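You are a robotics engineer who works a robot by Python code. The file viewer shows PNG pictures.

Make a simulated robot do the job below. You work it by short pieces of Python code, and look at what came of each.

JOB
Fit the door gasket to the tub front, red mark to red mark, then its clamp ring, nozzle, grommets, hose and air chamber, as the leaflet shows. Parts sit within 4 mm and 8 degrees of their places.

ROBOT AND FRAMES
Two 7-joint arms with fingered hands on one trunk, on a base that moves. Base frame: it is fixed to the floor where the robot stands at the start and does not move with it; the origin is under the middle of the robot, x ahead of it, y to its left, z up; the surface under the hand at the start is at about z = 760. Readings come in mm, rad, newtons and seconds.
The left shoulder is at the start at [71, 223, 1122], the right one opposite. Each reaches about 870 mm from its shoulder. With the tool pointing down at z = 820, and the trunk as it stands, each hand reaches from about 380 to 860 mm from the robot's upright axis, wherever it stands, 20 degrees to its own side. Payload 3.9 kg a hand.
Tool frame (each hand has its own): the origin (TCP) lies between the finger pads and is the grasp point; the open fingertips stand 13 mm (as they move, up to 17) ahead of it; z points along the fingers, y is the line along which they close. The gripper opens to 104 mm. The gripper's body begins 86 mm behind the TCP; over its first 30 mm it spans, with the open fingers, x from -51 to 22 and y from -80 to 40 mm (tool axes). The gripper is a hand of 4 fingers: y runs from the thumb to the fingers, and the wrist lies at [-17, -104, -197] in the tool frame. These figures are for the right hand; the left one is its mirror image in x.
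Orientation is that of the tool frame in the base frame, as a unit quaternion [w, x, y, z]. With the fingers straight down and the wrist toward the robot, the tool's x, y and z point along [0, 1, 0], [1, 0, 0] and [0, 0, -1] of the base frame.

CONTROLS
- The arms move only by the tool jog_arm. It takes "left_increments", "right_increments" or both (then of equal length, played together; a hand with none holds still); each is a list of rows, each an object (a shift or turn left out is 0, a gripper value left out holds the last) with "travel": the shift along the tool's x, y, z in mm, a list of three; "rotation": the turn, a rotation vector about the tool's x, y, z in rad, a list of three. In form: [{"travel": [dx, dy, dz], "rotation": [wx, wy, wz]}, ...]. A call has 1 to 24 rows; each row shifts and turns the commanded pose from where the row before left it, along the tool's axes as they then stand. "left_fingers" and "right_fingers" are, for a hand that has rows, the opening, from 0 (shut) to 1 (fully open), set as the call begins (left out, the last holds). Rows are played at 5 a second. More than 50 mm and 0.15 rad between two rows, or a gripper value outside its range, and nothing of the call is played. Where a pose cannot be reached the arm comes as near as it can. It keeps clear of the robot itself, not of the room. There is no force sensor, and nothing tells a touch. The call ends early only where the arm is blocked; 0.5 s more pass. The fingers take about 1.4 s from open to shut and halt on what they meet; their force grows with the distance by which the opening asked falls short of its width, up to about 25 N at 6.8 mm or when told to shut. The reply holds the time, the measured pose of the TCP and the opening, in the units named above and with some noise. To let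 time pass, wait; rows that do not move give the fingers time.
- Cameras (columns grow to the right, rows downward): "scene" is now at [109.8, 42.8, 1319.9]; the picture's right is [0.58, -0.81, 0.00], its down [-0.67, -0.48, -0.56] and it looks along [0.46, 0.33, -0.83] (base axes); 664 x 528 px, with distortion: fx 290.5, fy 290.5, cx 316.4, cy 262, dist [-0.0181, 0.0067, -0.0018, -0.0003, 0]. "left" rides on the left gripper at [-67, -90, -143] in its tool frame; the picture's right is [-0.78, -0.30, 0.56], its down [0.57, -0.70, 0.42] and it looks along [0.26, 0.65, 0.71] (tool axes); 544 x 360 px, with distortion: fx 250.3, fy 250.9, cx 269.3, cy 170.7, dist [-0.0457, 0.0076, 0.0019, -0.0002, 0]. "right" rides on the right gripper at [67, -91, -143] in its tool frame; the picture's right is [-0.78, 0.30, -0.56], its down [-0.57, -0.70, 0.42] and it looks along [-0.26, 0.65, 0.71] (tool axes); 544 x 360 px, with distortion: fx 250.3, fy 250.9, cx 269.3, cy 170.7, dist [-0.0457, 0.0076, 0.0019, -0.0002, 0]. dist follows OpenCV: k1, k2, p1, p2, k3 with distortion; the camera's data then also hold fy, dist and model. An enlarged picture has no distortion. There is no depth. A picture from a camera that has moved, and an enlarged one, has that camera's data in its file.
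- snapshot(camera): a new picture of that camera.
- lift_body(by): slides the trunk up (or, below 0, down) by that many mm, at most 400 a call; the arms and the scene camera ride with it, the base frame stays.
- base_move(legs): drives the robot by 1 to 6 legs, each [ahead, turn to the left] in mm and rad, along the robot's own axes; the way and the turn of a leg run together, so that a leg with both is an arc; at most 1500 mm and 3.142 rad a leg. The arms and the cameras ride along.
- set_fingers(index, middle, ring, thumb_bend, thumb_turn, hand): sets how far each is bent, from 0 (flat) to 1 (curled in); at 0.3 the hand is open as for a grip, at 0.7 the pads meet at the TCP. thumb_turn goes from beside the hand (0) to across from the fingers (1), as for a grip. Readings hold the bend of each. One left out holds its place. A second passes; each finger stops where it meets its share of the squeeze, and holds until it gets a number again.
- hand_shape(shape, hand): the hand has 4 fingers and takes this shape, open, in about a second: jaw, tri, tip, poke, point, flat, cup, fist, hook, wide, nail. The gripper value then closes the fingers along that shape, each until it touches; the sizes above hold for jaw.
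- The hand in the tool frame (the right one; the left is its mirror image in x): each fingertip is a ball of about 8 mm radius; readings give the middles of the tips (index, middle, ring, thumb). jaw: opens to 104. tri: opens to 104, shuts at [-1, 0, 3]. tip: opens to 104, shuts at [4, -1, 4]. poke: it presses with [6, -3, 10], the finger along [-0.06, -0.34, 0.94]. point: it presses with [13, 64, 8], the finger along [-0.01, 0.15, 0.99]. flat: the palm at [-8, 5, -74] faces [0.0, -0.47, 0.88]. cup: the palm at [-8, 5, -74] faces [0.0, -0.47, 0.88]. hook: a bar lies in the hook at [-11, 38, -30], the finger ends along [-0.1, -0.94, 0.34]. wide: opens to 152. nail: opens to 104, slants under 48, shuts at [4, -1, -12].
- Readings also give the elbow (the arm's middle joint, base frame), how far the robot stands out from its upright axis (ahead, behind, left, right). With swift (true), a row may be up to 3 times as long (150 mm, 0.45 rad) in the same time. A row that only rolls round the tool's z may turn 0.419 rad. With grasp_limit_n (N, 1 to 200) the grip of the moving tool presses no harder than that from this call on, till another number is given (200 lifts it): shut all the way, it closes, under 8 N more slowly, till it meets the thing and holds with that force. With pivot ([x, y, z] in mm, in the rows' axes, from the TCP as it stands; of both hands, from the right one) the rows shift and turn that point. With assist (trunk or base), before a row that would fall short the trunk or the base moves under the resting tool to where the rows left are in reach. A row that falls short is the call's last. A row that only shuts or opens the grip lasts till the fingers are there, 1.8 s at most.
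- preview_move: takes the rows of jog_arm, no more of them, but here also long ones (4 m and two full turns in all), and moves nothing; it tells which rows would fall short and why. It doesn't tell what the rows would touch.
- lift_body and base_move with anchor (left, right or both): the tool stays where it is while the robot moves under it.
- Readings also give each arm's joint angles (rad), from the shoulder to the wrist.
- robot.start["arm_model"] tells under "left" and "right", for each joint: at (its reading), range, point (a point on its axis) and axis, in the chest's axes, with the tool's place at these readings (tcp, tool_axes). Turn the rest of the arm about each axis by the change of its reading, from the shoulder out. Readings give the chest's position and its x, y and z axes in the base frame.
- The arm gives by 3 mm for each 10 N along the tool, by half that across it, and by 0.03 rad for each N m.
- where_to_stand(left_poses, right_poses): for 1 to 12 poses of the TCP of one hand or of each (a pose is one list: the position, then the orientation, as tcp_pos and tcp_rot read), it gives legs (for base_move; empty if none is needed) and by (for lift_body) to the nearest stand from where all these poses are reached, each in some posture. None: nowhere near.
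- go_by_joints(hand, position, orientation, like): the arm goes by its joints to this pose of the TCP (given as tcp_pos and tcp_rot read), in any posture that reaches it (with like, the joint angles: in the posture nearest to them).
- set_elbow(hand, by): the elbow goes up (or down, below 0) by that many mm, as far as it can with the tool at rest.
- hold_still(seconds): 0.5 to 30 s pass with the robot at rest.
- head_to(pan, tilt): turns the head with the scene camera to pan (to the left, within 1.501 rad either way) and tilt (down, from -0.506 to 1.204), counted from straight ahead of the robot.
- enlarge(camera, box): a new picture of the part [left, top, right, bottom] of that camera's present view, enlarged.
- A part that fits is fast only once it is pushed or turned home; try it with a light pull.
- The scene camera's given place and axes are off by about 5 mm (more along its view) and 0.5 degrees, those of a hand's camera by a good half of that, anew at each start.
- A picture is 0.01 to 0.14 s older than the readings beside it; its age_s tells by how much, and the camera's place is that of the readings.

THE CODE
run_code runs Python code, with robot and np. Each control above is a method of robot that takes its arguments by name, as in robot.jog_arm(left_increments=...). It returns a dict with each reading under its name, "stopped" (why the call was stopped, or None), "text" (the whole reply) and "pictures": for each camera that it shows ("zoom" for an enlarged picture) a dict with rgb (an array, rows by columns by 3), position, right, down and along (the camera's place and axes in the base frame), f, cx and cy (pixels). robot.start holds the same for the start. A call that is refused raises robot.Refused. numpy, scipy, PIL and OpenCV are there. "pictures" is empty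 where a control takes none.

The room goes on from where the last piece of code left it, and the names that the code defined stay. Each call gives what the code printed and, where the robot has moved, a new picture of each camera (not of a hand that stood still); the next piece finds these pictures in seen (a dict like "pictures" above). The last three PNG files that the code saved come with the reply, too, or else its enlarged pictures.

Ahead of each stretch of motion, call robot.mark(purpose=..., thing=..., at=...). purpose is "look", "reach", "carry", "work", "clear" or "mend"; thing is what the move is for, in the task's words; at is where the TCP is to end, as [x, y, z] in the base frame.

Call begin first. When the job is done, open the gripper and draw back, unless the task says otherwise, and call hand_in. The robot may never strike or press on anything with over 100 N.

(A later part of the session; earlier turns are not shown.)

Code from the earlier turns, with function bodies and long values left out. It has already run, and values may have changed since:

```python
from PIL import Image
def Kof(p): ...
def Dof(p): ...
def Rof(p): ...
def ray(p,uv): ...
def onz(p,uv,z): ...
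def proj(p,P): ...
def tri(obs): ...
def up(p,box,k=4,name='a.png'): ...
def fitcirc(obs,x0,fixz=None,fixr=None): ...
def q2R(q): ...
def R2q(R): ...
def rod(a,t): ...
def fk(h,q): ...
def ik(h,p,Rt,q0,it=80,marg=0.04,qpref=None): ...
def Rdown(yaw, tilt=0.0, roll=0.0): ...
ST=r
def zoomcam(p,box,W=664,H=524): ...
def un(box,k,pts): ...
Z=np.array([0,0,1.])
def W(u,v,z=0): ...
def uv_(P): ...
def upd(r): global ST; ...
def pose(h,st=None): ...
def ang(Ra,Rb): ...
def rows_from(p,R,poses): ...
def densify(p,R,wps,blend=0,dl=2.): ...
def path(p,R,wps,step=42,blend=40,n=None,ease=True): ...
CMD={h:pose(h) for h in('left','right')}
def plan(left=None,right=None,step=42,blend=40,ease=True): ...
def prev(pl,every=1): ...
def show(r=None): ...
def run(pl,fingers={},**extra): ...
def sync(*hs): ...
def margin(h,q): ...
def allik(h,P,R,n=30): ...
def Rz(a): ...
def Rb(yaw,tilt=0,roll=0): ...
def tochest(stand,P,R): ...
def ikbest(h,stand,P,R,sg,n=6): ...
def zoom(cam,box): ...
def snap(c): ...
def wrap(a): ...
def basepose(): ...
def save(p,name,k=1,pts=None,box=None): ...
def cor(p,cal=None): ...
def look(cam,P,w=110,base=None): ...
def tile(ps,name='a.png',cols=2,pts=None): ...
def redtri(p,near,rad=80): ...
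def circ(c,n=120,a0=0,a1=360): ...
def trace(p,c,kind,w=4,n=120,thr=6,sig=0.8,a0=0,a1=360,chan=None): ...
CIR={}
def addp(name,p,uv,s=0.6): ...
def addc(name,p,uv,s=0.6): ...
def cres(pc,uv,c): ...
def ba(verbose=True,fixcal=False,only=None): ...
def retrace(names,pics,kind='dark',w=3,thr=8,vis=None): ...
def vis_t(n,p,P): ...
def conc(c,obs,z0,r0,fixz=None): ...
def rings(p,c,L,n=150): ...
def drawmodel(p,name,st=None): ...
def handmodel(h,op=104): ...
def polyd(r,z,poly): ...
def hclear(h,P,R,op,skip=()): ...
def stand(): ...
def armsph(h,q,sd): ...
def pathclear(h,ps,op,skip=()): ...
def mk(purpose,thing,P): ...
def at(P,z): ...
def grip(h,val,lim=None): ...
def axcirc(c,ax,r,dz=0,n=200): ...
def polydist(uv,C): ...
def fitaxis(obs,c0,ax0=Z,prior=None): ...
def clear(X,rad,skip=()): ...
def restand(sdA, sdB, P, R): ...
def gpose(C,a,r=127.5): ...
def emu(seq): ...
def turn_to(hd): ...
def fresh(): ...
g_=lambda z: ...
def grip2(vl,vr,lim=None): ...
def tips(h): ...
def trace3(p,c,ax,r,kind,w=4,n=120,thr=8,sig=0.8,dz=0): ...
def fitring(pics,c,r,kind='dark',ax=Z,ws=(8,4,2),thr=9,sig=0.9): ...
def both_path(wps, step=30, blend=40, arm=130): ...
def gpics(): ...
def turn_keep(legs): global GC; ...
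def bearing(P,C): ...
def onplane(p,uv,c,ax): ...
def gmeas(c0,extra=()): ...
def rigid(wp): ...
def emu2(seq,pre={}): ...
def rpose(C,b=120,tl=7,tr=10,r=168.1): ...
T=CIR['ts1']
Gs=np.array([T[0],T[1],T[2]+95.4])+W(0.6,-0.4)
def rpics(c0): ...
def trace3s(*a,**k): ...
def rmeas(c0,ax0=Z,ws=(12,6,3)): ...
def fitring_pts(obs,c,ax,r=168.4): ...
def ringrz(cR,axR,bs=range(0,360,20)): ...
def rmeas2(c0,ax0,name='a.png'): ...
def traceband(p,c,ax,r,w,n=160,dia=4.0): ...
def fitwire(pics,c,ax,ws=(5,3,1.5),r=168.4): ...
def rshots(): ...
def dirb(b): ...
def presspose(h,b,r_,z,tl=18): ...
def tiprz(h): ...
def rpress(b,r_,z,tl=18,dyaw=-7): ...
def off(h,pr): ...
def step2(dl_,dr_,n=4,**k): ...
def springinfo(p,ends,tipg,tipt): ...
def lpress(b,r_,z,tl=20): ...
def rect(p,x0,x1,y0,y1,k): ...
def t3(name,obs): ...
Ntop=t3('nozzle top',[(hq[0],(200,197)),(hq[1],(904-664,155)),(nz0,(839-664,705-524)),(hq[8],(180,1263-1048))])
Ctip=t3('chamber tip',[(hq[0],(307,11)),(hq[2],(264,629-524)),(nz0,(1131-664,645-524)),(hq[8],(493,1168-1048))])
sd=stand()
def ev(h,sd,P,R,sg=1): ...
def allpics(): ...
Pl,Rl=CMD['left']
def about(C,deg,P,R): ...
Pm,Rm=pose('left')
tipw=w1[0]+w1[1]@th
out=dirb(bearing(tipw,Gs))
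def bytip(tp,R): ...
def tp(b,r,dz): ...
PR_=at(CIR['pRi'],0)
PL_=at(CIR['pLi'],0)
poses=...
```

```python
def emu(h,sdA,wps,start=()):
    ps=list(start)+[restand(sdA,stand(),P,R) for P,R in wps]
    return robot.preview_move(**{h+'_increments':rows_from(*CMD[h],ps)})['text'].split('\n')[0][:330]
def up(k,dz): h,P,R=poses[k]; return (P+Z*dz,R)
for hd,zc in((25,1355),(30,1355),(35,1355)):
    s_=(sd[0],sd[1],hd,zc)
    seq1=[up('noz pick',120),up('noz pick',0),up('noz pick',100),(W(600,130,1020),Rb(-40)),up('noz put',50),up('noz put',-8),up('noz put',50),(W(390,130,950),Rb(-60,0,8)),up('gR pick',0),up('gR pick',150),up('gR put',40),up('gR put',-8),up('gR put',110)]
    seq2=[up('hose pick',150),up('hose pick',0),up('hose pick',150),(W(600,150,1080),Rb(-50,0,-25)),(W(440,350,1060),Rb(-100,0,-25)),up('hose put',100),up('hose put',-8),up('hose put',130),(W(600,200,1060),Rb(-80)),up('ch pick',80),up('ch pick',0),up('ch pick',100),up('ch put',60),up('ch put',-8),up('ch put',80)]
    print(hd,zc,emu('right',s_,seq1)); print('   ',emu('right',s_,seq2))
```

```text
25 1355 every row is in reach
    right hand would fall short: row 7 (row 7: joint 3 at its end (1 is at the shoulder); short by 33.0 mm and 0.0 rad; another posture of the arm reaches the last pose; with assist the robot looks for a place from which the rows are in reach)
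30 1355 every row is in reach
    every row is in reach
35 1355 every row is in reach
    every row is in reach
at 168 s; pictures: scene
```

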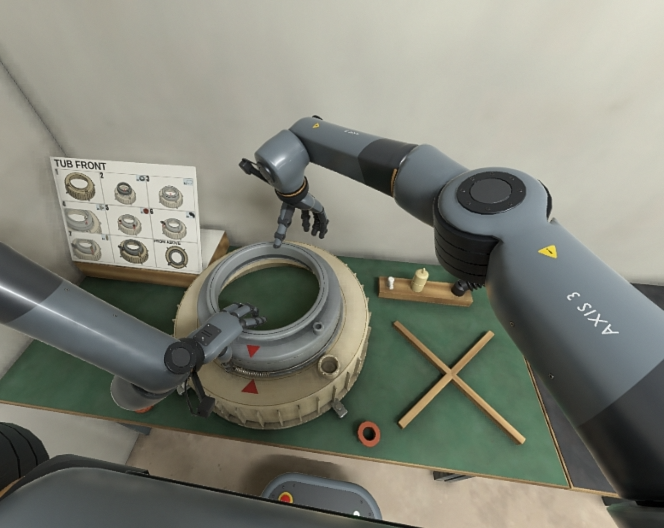

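```python
s0=snap('scene'); c=cor(s0)
for z in(0,150,300,700):
    print(z,[ (uv_(onz(c,np.array(p,float),z))[:2]-np.array(sd[:2])).round().tolist() for p in[(437,474),(470,482),(148,433),(300,474),(345,480),(262,497),(380,520)]])
A_N=look('scene',at(Ntop,802),60,s0); A_H=look('scene',W(756,-135,812),70,s0); A_P=look('scene',W(470,230,930),90,s0); A_G=look('scene',W(350,113,775),60,s0)
tile([A_N,A_H,A_P,A_G],'a.png')
zb=zoom('scene',[100,400,520,528]); save(zb,'b.png',2)
```

```text
0 [[318.0, -475.0], [307.0, -607.0], [305.0, 806.0], [246.0, 96.0], [249.0, -92.0], [151.0, 235.0], [141.0, -235.0]]
150 [[299.0, -426.0], [289.0, -545.0], [287.0, 726.0], [234.0, 88.0], [237.0, -82.0], [149.0, 213.0], [140.0, -210.0]]
300 [[280.0, -377.0], [271.0, -483.0], [269.0, 646.0], [222.0, 79.0], [225.0, -72.0], [146.0, 190.0], [138.0, -186.0]]
700 [[229.0, -247.0], [223.0, -317.0], [222.0, 433.0], [191.0, 56.0], [193.0, -44.0], [141.0, 130.0], [135.0, -120.0]]
at 168 s; pictures: a.png, b.png
```

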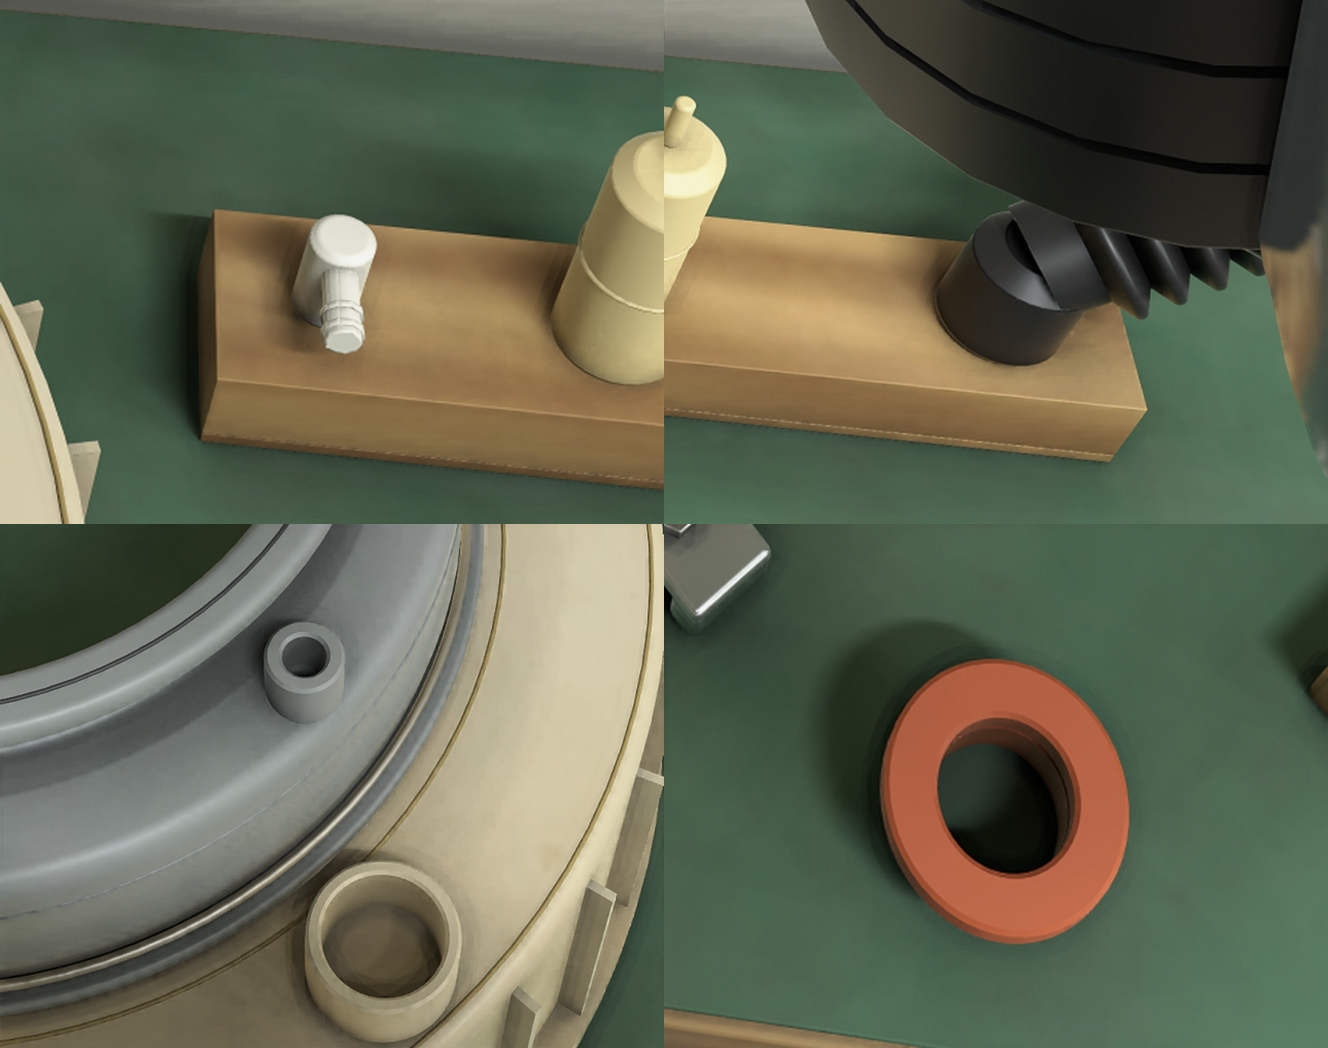

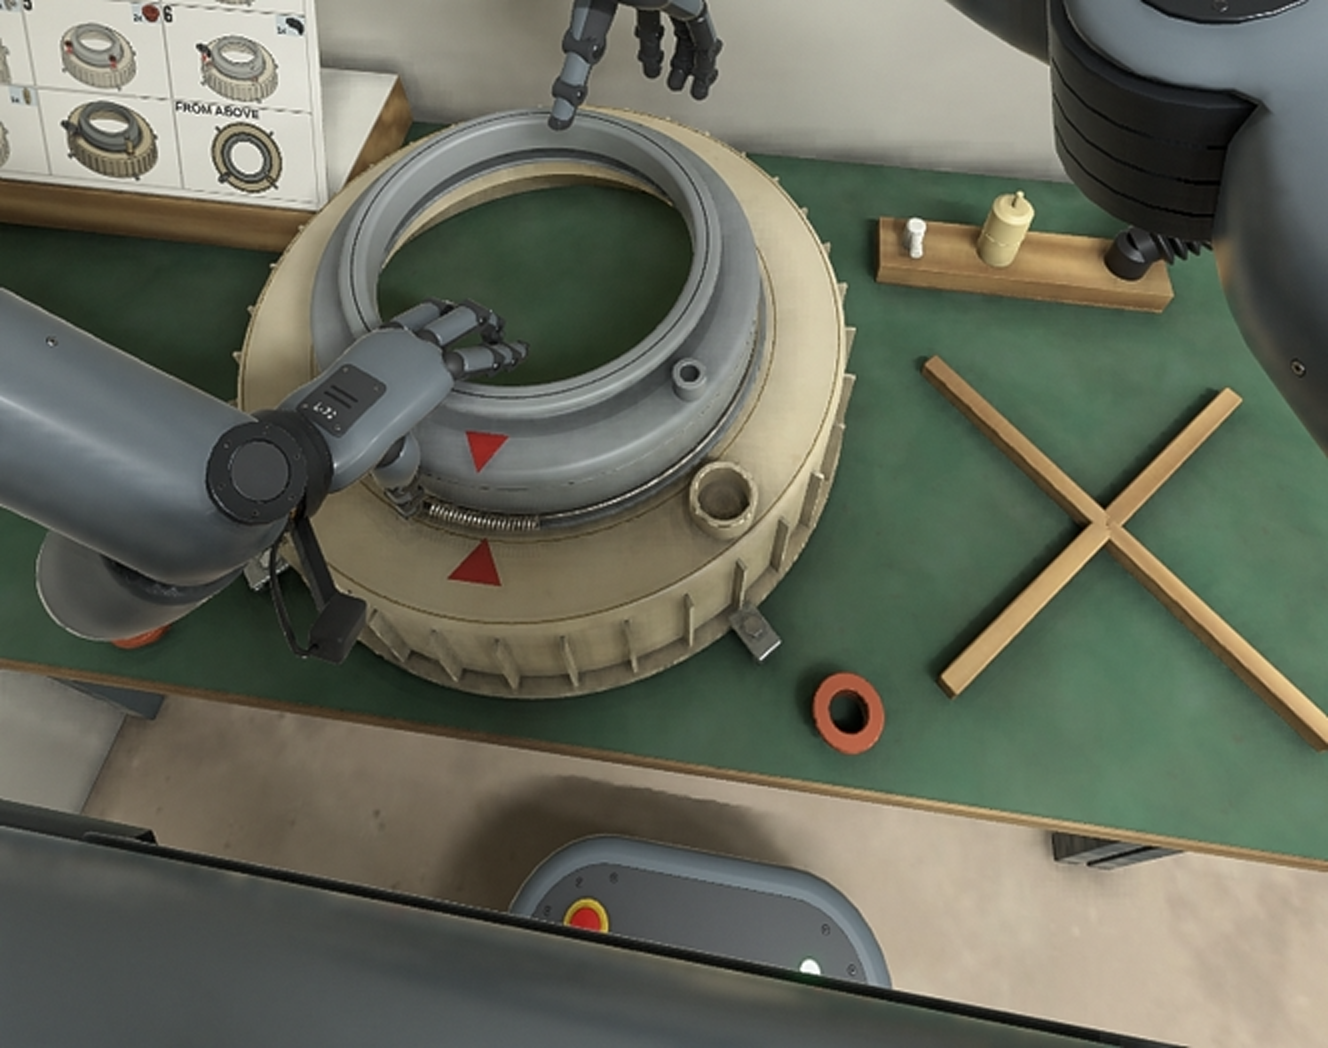

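```python
CMD['left']=(Pm.copy(),Rl) if False else CMD['left']
wl=[bytip(tp(158,181,19),Rb(-23,20))]
Phov=W(745,75,950)
wr=[(W(725,190,1010),Rb(-50,-10,0)),(Phov,Rb(-70,0,0))]
pl=plan(right=wr); n=len(pl['right'])
pl_l=path(*CMD['left'],wl,n=3,ease=False); pl['left']=pl_l+[pl_l[-1]]*(n-3)
print(prev(pl).split('\n')[0], pathclear('right',wr,104), pathclear('left',wl,104))
mk('clear','clamp ring',wl[0][0]+Z*72)
r=run(pl,{'right':0.45}); show()
```

```text
every row is in reach 39.4 3.2
left uv [466.9 423.  914.7] err [ 0.3  9.2 -3.5] 0.008 w 96.8 q [1.655, 1.538, -2.548, 2.494, 2.519, 0.817, -0.958] elb [ 284.  673. 1369.]
right uv [744.8  76.2 950.4] err [-0.4  1.1  0.4] 0.003 w 46.6 q [1.567, 0.387, -1.836, 0.785, -1.768, 1.41, -1.154] elb [ 450.  -23. 1295.]
base [27.0, 209.2, 0.209] chest [25.7, 212.6, 1283.1] out [717.0, 244.0, 557.0, 297.0] t 170.6 stopped None
at 171 s; pictures: scene, right, left
```

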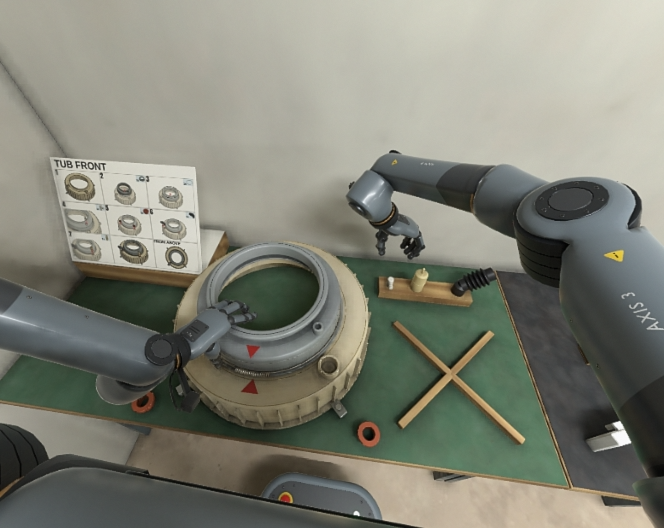

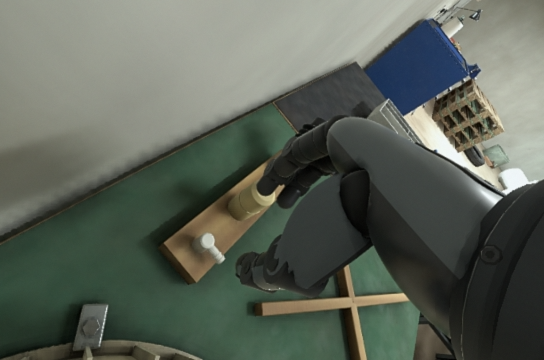

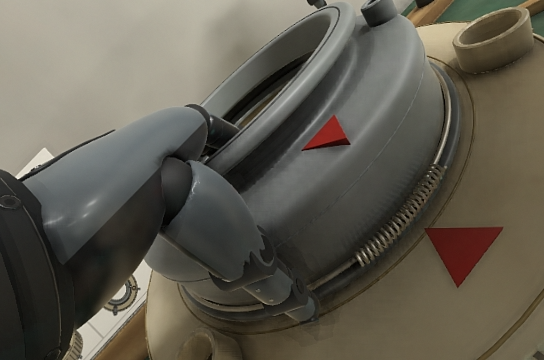

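```python
print(ST['text'])
X=tips('left'); print(tiprz('left'), [round(bearing(x,Gs),1) for x in X])
P,R=pose('left'); print(hclear('left',P,R,104))
l=snap('left'); s1=snap('scene')
z=look('scene',X[3]+Z*40,150,s1); z2=look('left',X[3],200,l)
tile([z,z2],'a.png',1)
```

```text
time: 170.6
left_tcp_pos: [359.8, 517.2, 914.7]
left_tcp_rot: [0.13, 0.753, 0.635, 0.111]
left_gripper_width: 96.8
left_shape: jaw
left_bend: [0.28, 0.3, 0.3, 0.35, 0.98]
left_fingertips: [[-12.4, 60.3, 1.8], [10.9, 59.9, 3.8], [35.2, 60.3, -0.2], [-0.1, -60.7, 0.6]]
left_joint angles: [1.655, 1.538, -2.548, 2.494, 2.519, 0.817, -0.958]
left_elbow: [125.6, 720.1, 1368.7]
right_tcp_pos: [708.6, 241.8, 950.4]
right_tcp_rot: [-0.001, 0.959, 0.284, 0.001]
right_gripper_width: 46.6
right_shape: jaw
right_bend: [0.52, 0.52, 0.52, 0.52, 1.0]
right_fingertips: [[11.1, 31.3, 4.8], [-10.9, 31.5, 4.6], [-31.7, 31.9, -0.1], [-0.3, -32.7, 3.5]]
right_joint angles: [1.567, 0.387, -1.836, 0.785, -1.768, 1.41, -1.154]
right_elbow: [443.9, 78.9, 1295.0]
left joints allow a turn about the tool's z of: [0.698, -0.349]
right joints allow a turn about the tool's z of: [0.349, -1.571]
trunk travel left (down, up): [-735.0, 205.0]
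robot x, y, heading: [27.0, 209.2, 0.209]
stands out: [717.0, 244.0, 557.0, 297.0]
chest position: [25.7, 212.6, 1283.1]
chest axes: [[0.9786, 0.2057, -0.0001], [-0.2057, 0.9786, -0.0001], [0.0001, 0.0001, 1.0]]
head pan, tilt: [0.152, 0.85]
(array([ 69.098,  70.736,  81.087, 183.294]), array([55.558, 53.588, 57.539, 15.944])) [np.float64(162.2), np.float64(143.0), np.float64(126.3), np.float64(155.3)]
3.9065346281800455
at 174 s; pictures: a.png
```

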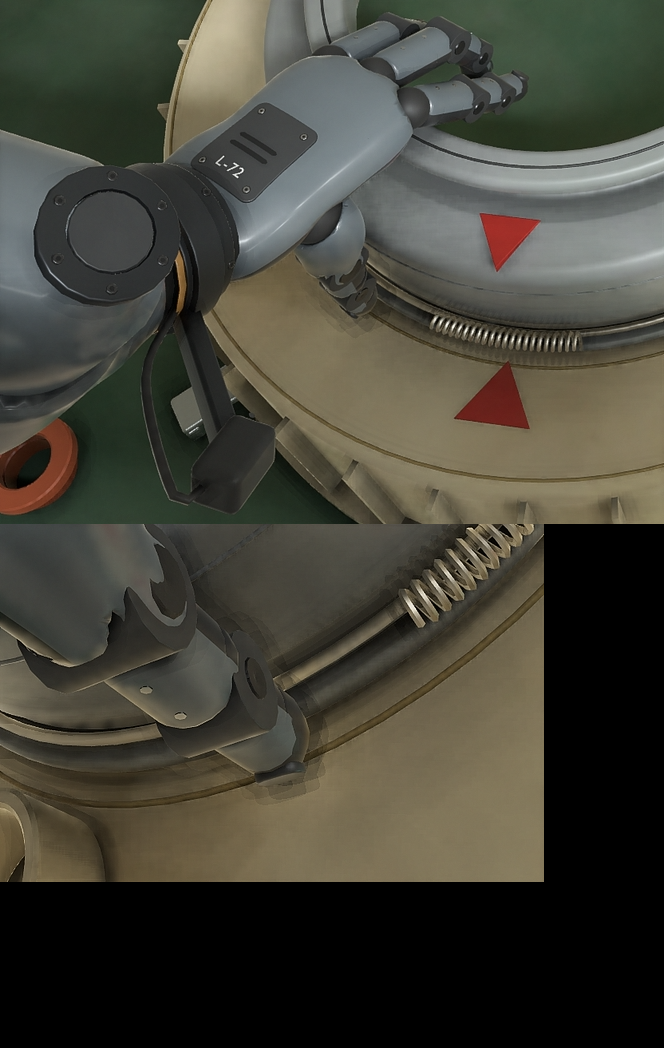

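```python
SPa=look('scene',tp(175,170,9),70,s1); SPb=look('left',tp(170,170,9),150,l)
tile([SPa,SPb],'a.png',1); im=Image.open('a.png'); im.resize((im.width*2,im.height*2),Image.LANCZOS).crop((0,200,1328,1800)).save('a.png')
```

```text
at 177 s; pictures: a.png
```

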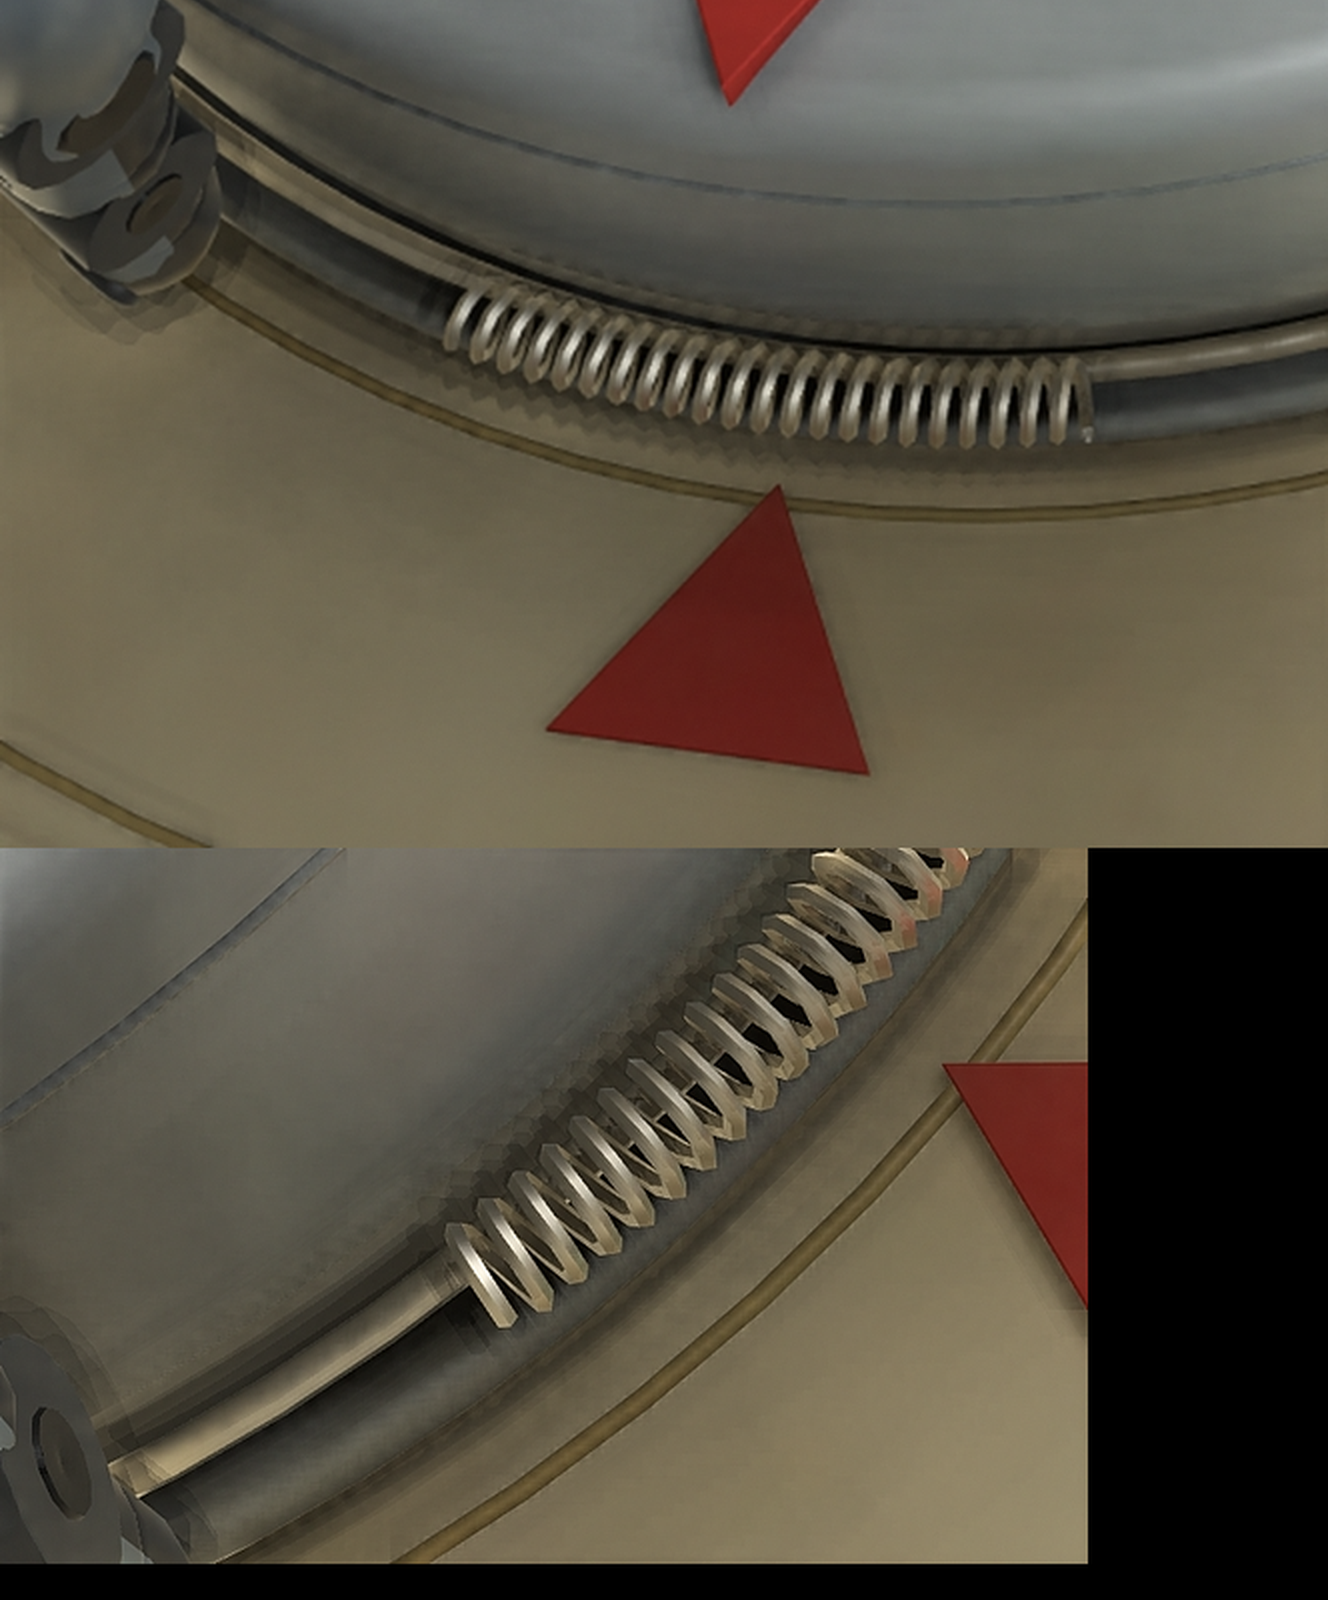

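```python
E=t3('spring end',[(SPa,(231,257.5)),(SPb,(240,213.5))]); M=t3('mark tip',[(SPa,(389.5,342.5)),(SPb,(471.5,108.5))])
for X in(E,M): print(round(bearing(X,Gs),1),np.hypot(*(X-Gs)[:2]).round(1),(X[2]-T[2]).round(1))
E2=onz(cor(SPa),np.array([543,301.]),E[2]); print(round(bearing(E2,Gs),1),np.hypot(*(E2-Gs)[:2]).round(1))
pc=cor(SPb); d=(E-pc['position'])@pc['along']; print('spring dia',np.hypot(505-452,1327-1223)/2*d/SPb['f'],'wire',np.hypot(20,32)/2*d/SPb['f'])
```

```text
spring end [409.2 405.5 891.4] [0.4, 0.4]
mark tip [400.2 368.4 877.2] [0.7, 0.7]
167.8 175.7 13.7
179.9 180.6 -0.5
-168.4 176.2
spring dia 9.099490225877712 wire 2.941736722964067
at 177 s; pictures: none, as the robot has not moved
```

```python
sync('left')
sdU=(sd[0],sd[1],sd[2],stand()[3]+72)
Rt=Rb(-20,20)
seq=[CMD['left'],bytip(tp(161,180.5,12.5),Rt),bytip(tp(167,180.5,12.5),Rt),bytip(tp(160,183,20),Rt),bytip(tp(155,186,88),Rb(-23,20))]
print(emu('left',sdU,seq), [round(hclear('left',p,R,104),1) for p,R in seq])
print(emu('right',sdU,[CMD['right']]))
```

```text
every row is in reach [np.float64(3.9), np.float64(1.4), np.float64(1.4), np.float64(7.7), np.float64(28.8)]
every row is in reach
at 179 s; pictures: scene
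```

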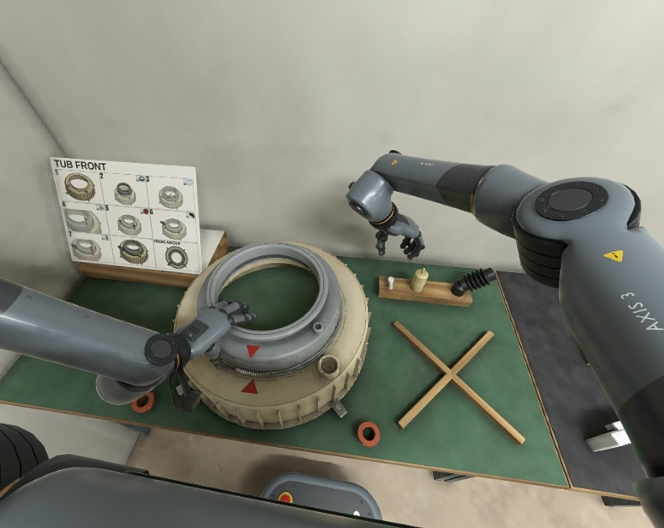

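```python
rb=snap('right'); s1=snap('scene')
B_N=look('right',at(Ntop,805),90,rb); B_H=look('scene',W(756,-160,830),80,s1); B_C=look('right',at(Ctip,820),120,rb)
mk('work','clamp ring',seq[2][0])
r=upd(robot.lift_body(by=72,anchor='both')); show()
print(tiprz('left'),[round(bearing(x,Gs),1) for x in tips('left')])
tile([B_N,B_H,B_C],'a.png')
```

```text
left uv [469.  421.9 914.6] err [ 2.3 -0.6 -0.1] 0.0 w 96.0 q [1.353, 1.285, -2.41, 2.299, 2.419, 0.976, -0.834] elb [ 339.  653. 1382.]
right uv [745.3  76.4 950.6] err [-0.   1.4  0.6] 0.003 w 46.7 q [1.428, 0.241, -1.854, 0.56, -1.806, 1.316, -1.183] elb [ 442.    4. 1314.]
base [27.0, 209.2, 0.209] chest [26.7, 212.2, 1355.5] out [717.0, 244.0, 536.0, 287.0] t 185.7 stopped None
(array([ 68.283,  68.391,  78.958, 180.92 ]), array([53.432, 53.488, 57.439, 15.844])) [np.float64(162.6), np.float64(142.7), np.float64(125.6), np.float64(155.3)]
at 186 s; pictures: scene, a.png
```

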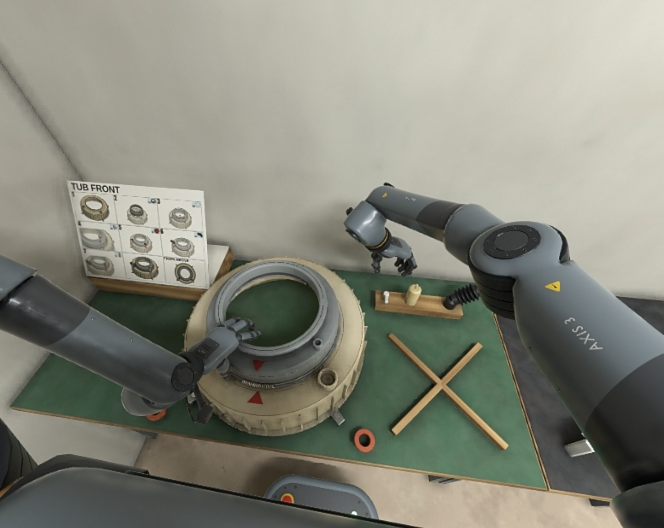

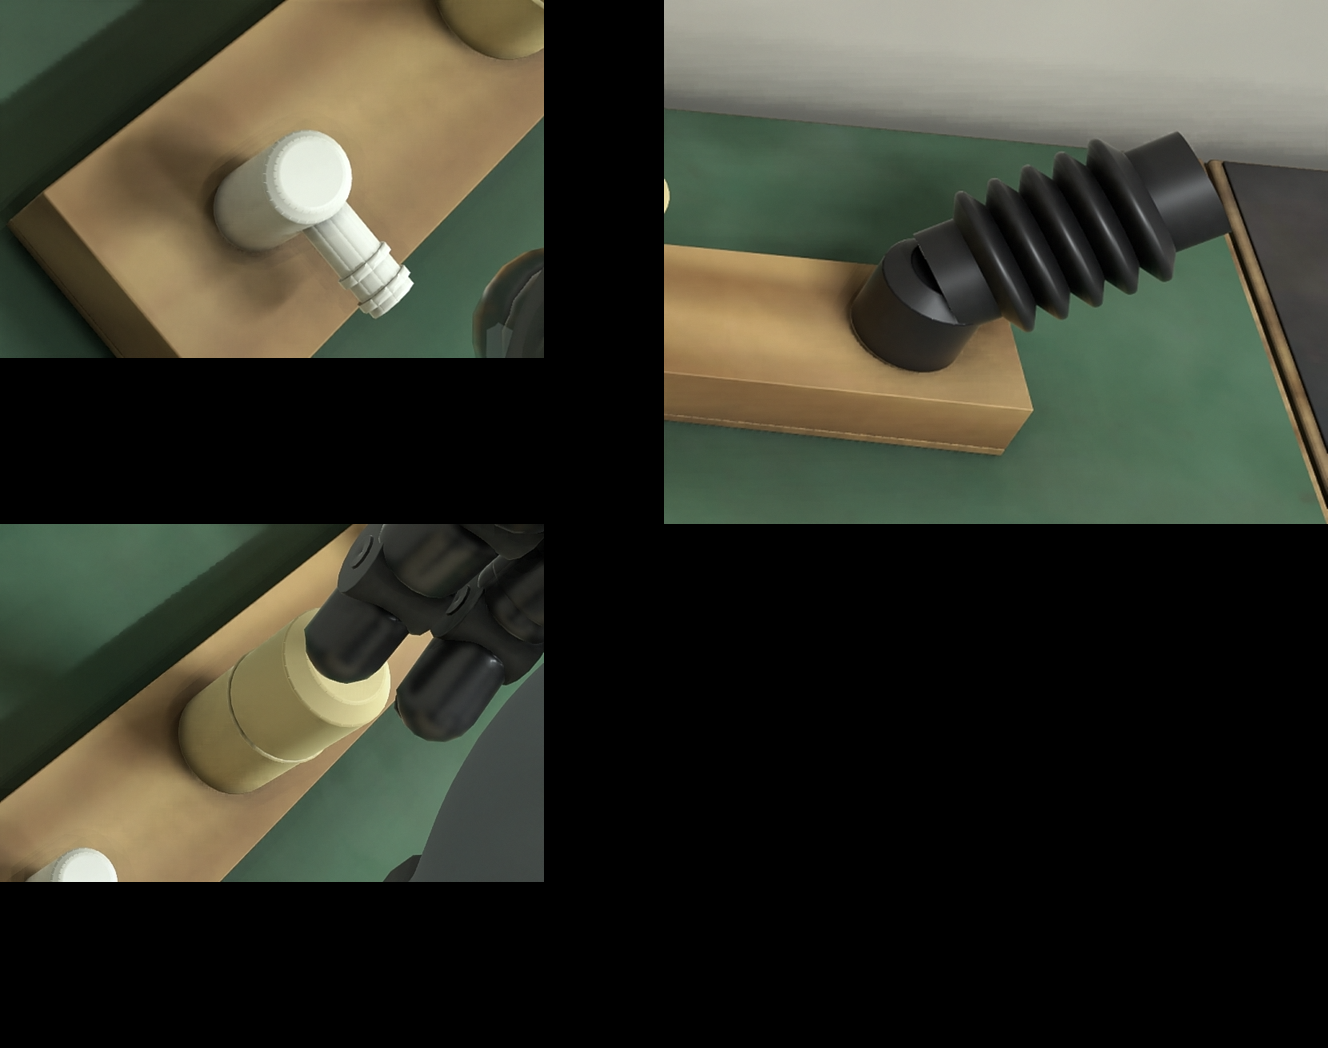

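```python
sync()
wl=[bytip(tp(161,180,13.5),Rt),bytip(tp(167.3,179.5,13.5),Rt)]
pl={'left':path(*CMD['left'],wl,n=6,blend=4)}
r=run(pl); show()
print(ST['left_fingertips'],ST['left_bend'],tiprz('left'),[round(bearing(x,Gs),1) for x in tips('left')])
l=snap('left'); s1=snap('scene')
SPc=look('scene',tp(178,175,9),70,s1); SPd=look('left',tp(175,175,9),230,l)
tile([SPc,SPd],'a.png',2,[proj(cor(SPc),np.array([E,E2,M])),proj(cor(SPd),np.array([E,E2,M]))])
```

```text
left uv [458.3 391.3 915.2] err [-0.7  2.7  2.5] 0.009 w 96.1 q [1.19, 1.3, -2.197, 2.344, 2.531, 1.009, -0.984] elb [ 327.  658. 1356.]
right uv [747.9  76.9 950.2] err [ 2.4  1.1 -0.4] 0.0 w 46.7 q [1.431, 0.25, -1.847, 0.571, -1.812, 1.323, -1.183] elb [ 446.    4. 1313.]
base [27.1, 209.2, 0.209] chest [27.2, 214.0, 1351.8] out [718.0, 244.0, 544.0, 285.0] t 189.7 stopped None
[[-12.6, 61.0, 2.1], [10.9, 59.9, 3.8], [35.2, 60.3, -0.2], [2.6, -60.7, 0.2]] [0.28, 0.3, 0.3, 0.36, 0.99] (array([ 72.881,  66.069,  67.936, 180.94 ]), array([56.298, 54.136, 57.838, 16.644])) [np.float64(-173.2), np.float64(168.2), np.float64(147.3), np.float64(165.6)]
at 192 s; pictures: scene, left, a.png
```

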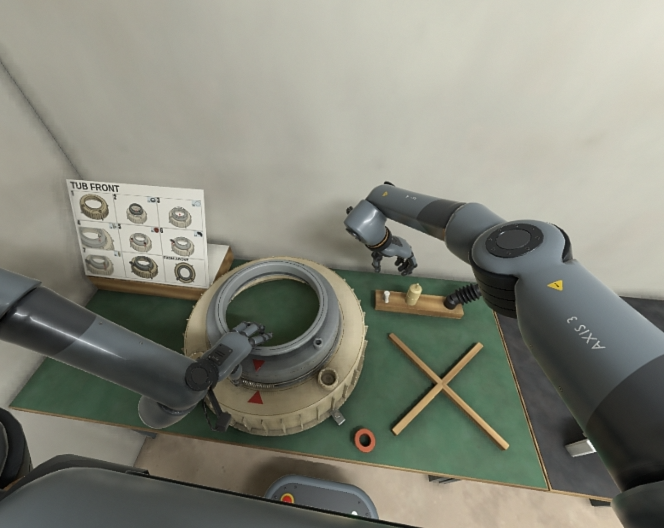

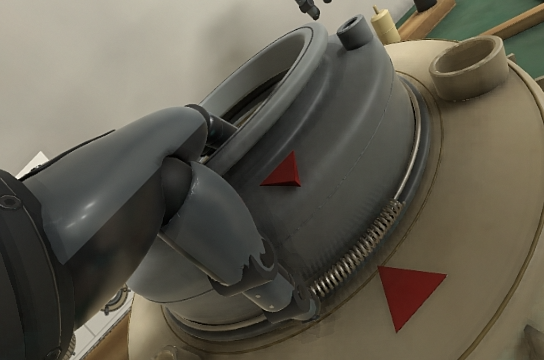

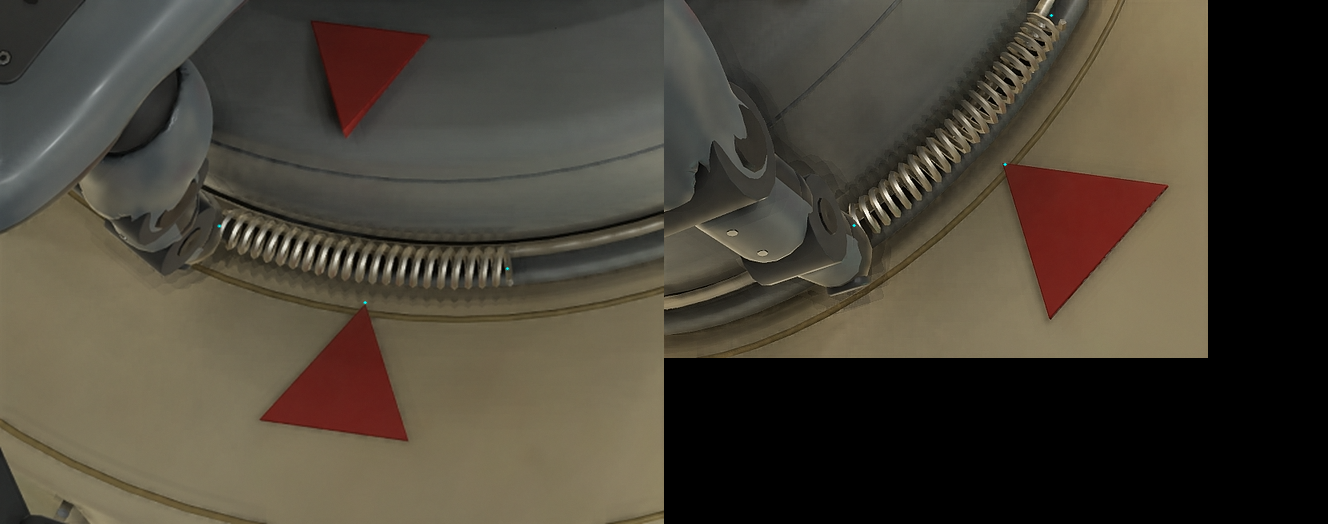

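```python
wl=[bytip(tp(162,183,21),Rt),bytip(tp(155,186,88),Rb(-23,20))]
pl=plan(left=wl,blend=8); print(prev(pl).split('\n')[0],pathclear('left',wl,104))
mk('clear','clamp ring',wl[-1][0])
r=run(pl); show(); print(tiprz('left'))
if not r['stopped'] and tiprz('left')[1][:3].min()>115:
    mk('reach','nozzle',CMD['right'][0])
    r=upd(robot.base_move(legs=[[0,float(np.radians(35.5))]],anchor='right')); sync(); show(); print(stand())
```

```text
every row is in reach 1.8
left uv [462.6 428.4 985.9] err [-2.   3.1 -1.3] 0.008 w 100.8 q [1.395, 1.7, -2.286, 2.513, 2.501, 0.703, -1.07] elb [ 238.  694. 1426.]
right uv [746.   75.9 951.7] err [ 0.8 -0.3  1.1] 0.0 w 46.7 q [1.431, 0.25, -1.847, 0.571, -1.812, 1.323, -1.183] elb [ 443.    3. 1312.]
base [27.1, 209.2, 0.209] chest [25.4, 213.3, 1354.0] out [717.0, 244.0, 574.0, 286.0] t 195.7 stopped None
(array([ 76.218,  77.54 ,  87.964, 188.521]), array([126.469, 125.496, 129.31 ,  86.004]))
left uv [258.8 612.1 986.8] err [0. 0. 0.] 0.0 w 100.8 q [1.457, 1.693, -2.349, 2.513, 2.496, 0.707, -1.052] elb [ -75.  698. 1422.]
right uv [746.7  74.  950.8] err [0. 0. 0.] 0.0 w 46.7 q [1.422, 1.283, -2.091, 1.405, -1.796, 1.215, -0.787] elb [ 543.  -14. 1396.]
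base [28.4, 213.8, 0.823] chest [25.3, 211.8, 1352.7] out [595.0, 235.0, 572.0, 548.0] t 201.9 stopped None
(np.float64(75.76664525861902), np.float64(201.93170990771753), np.float64(34.15442653926675), 1352.7)
at 202 s; pictures: scene, left
```

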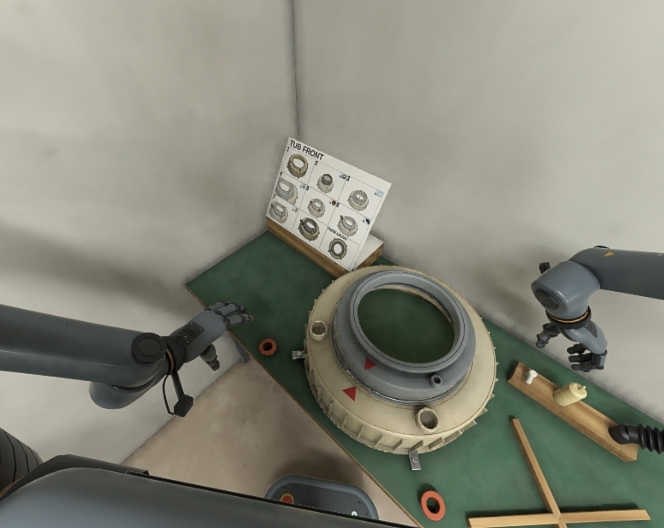

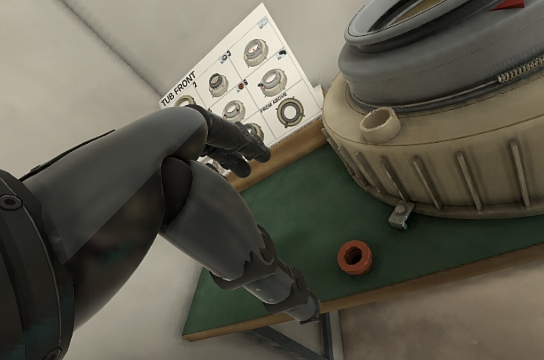

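```python
s2=snap('scene'); l2=snap('left'); r2=snap('right')
C_P=look('scene',W(492,244,958),36,s2); C_R=look('scene',CIR['pRi'][:3],48,s2); C_L=look('scene',CIR['pLi'][:3],44,s2); C_N=look('scene',at(Ntop,803),44,s2)
D_L=look('left',CIR['pLi'][:3],80,l2); D_G=look('left',W(346,630,775),80,l2); C_GL=look('scene',W(346,630,775),40,s2); C_GR=look('scene',W(350,113,775),48,s2); D_N=look('right',at(Ntop,805),80,r2)
pj=lambda p,X: proj(cor(p),X)
tile([C_P,C_R,C_L,C_N],'a.png',2,[pj(C_P,circ(np.r_[W(492,244,960.7),6.2],24)),pj(C_R,circ(CIR['pRi'],40)),pj(C_L,circ(CIR['pLi'],40)),pj(C_N,circ(np.r_[Ntop,7],20))])
tile([C_GL,C_GR,D_L,D_G],'b.png',2,[pj(C_GL,circ(np.r_[W(346,630,783),13.6],30)),pj(C_GR,circ(np.r_[W(350,113,783),13.6],30)),pj(D_L,circ(CIR['pLi'],40)),pj(D_G,circ(np.r_[W(346,630,783),13.6],30))])
```

```text
at 202 s; pictures: a.png, b.png
```

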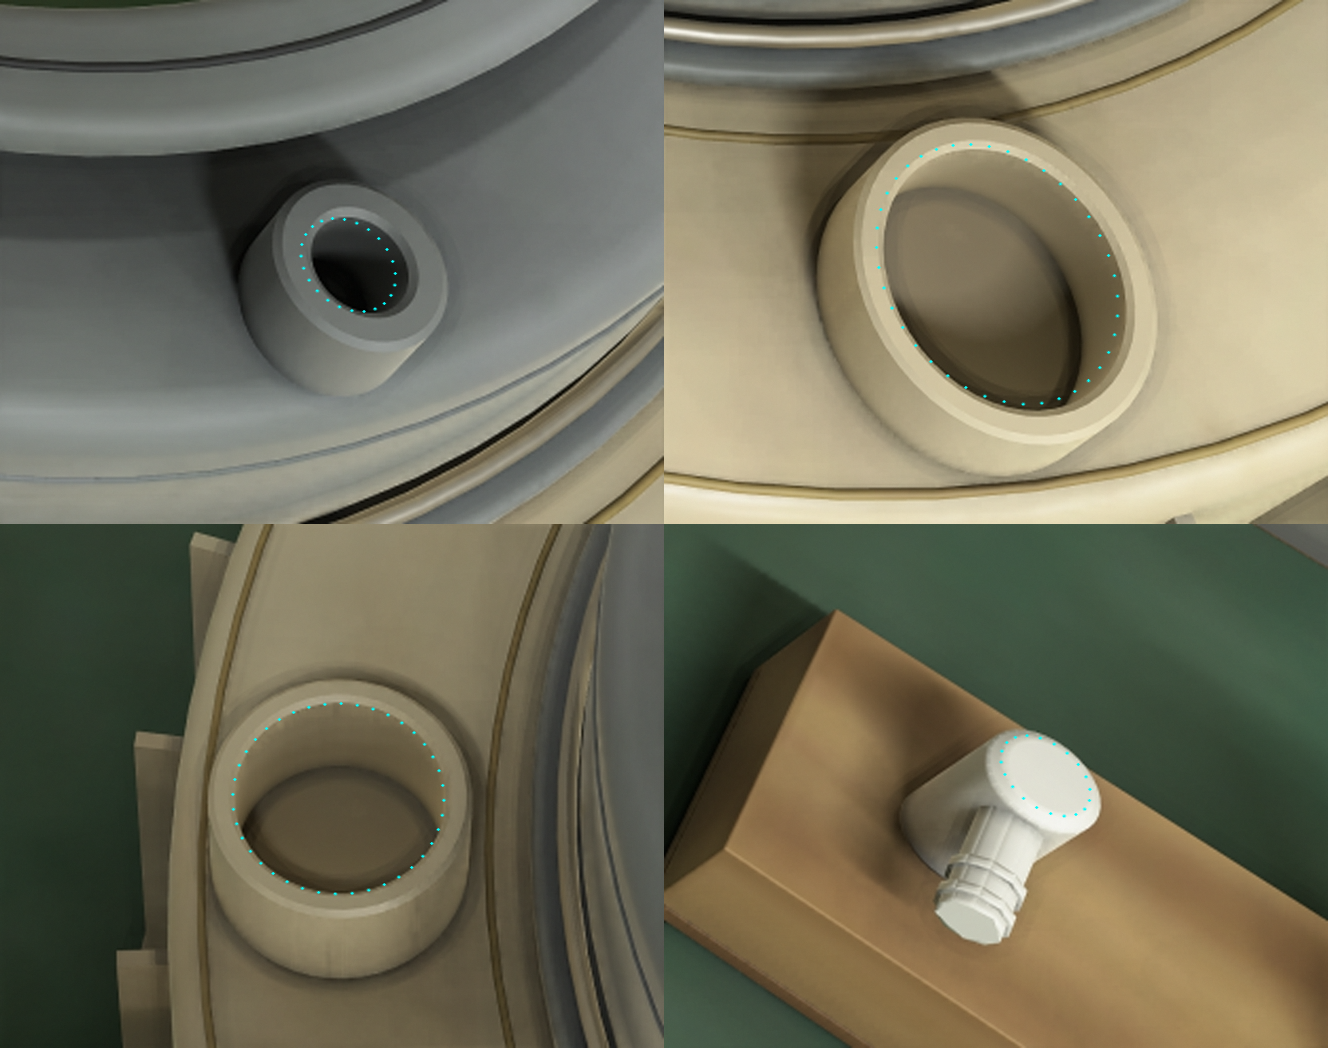

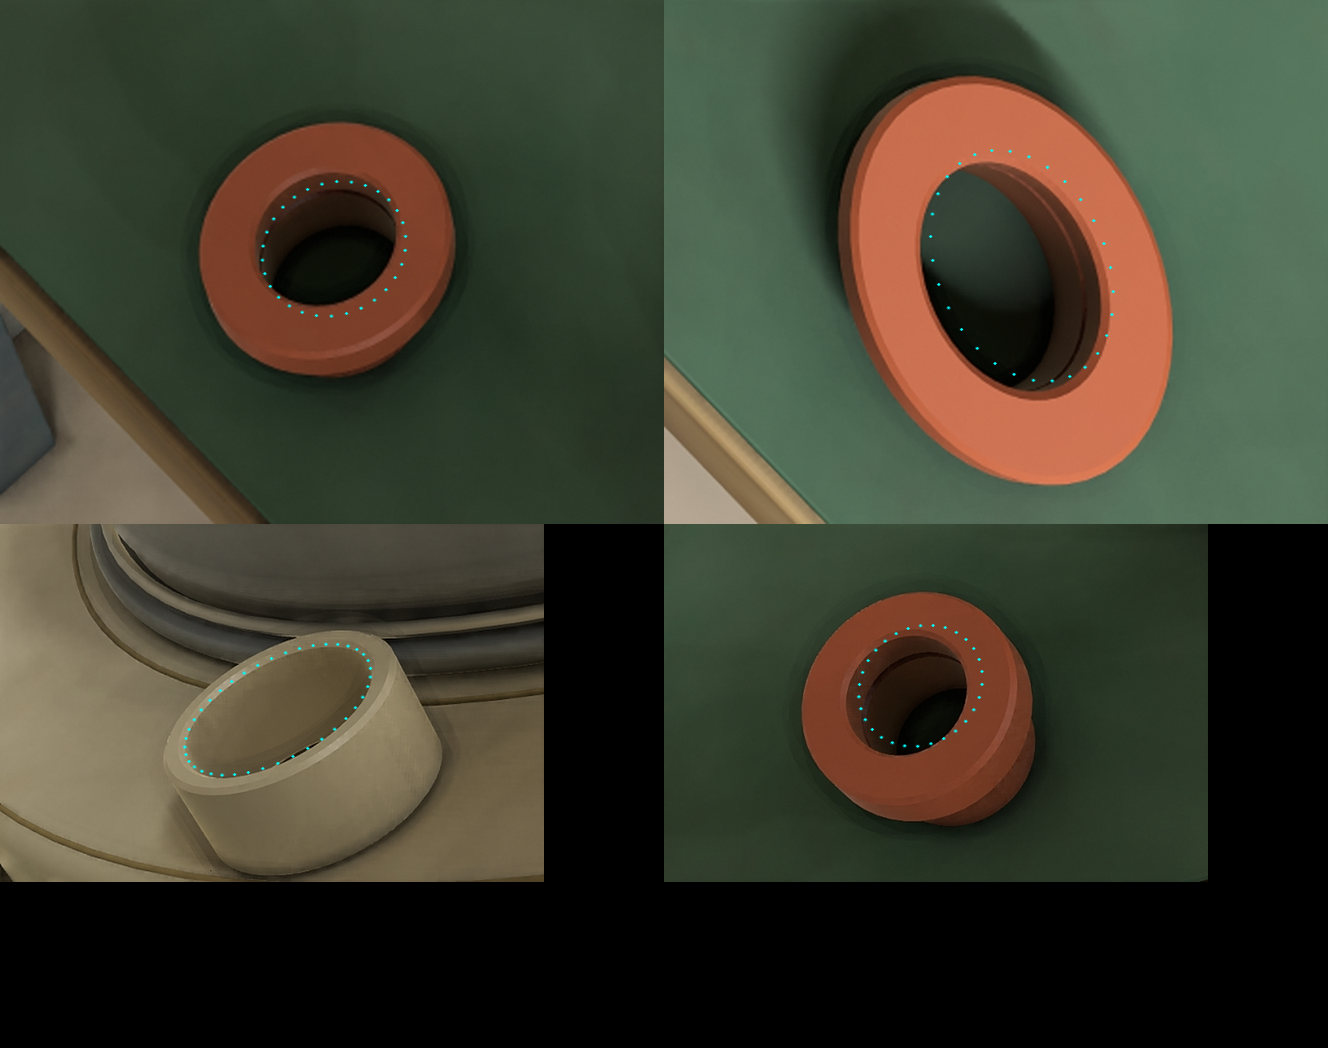

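```python
Nt=t3('nozzle top',[(A_N,(343,239)),(B_N,(310,172)),(C_N,(382,253))])
Ns=t3('spout end',[(A_N,(345,339)),(B_N,(392,298)),(C_N,(308,398))]); print('spout bearing',bearing(Ns,Nt))
NP=t3('port',[(A_P,(305,132)),(C_P,(360,263))])
for p,uv in[(A_P,(305,132)),(C_P,(360,263))]: print([uv_(onz(cor(p),np.array(uv,float),z)).round(1).tolist() for z in(958,961,964)])
GL=t3('grommet L',[(C_GL,(326,238)),(D_G,(243,168))])
for p,uv in[(C_GL,(326,238)),(D_G,(243,168)),(A_G,(344,273)),(C_GR,(349,280))]: print(uv_(onz(cor(p),np.array(uv,float),783)).round(1))
for p,uv in[(A_P,(384,929-524)),(C_R,(341,278))]: print(uv_(onz(cor(p),np.array(uv,float),CIR['pRi'][2])).round(1))
print(uv_(CIR['pRi'][:3]),uv_(CIR['pLi'][:3]))
tile([D_N],'a.png',1,[pj(D_N,np.r_[circ(np.r_[Nt,7],20),[Ns]])])
```

```text
nozzle top [754.3  57.6 817.1] [0.7, 0.8, 0.2]
spout end [724.5  57.5 810.7] [0.3, 0.2, 0.3]
spout bearing -179.7098082007897
port [493.3 242.8 960.7] [0.0, 0.0]
[[494.8, 243.0, 958.0], [493.2, 242.8, 961.0], [491.6, 242.6, 964.0]]
[[494.7, 242.7, 958.0], [493.1, 242.9, 961.0], [491.5, 243.1, 964.0]]
grommet L [346.9 633.8 780.3] [0.0, 0.0]
[346.3 632.5 783. ]
[345.  632.8 783. ]
[347.4 113.3 783. ]
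[347.4 113.  783. ]
[441.9 213.3 901.5]
[440.1 213.  901.5]
[440.051 214.455 901.528] [440.05  522.565 900.724]
at 202 s; pictures: a.png
```

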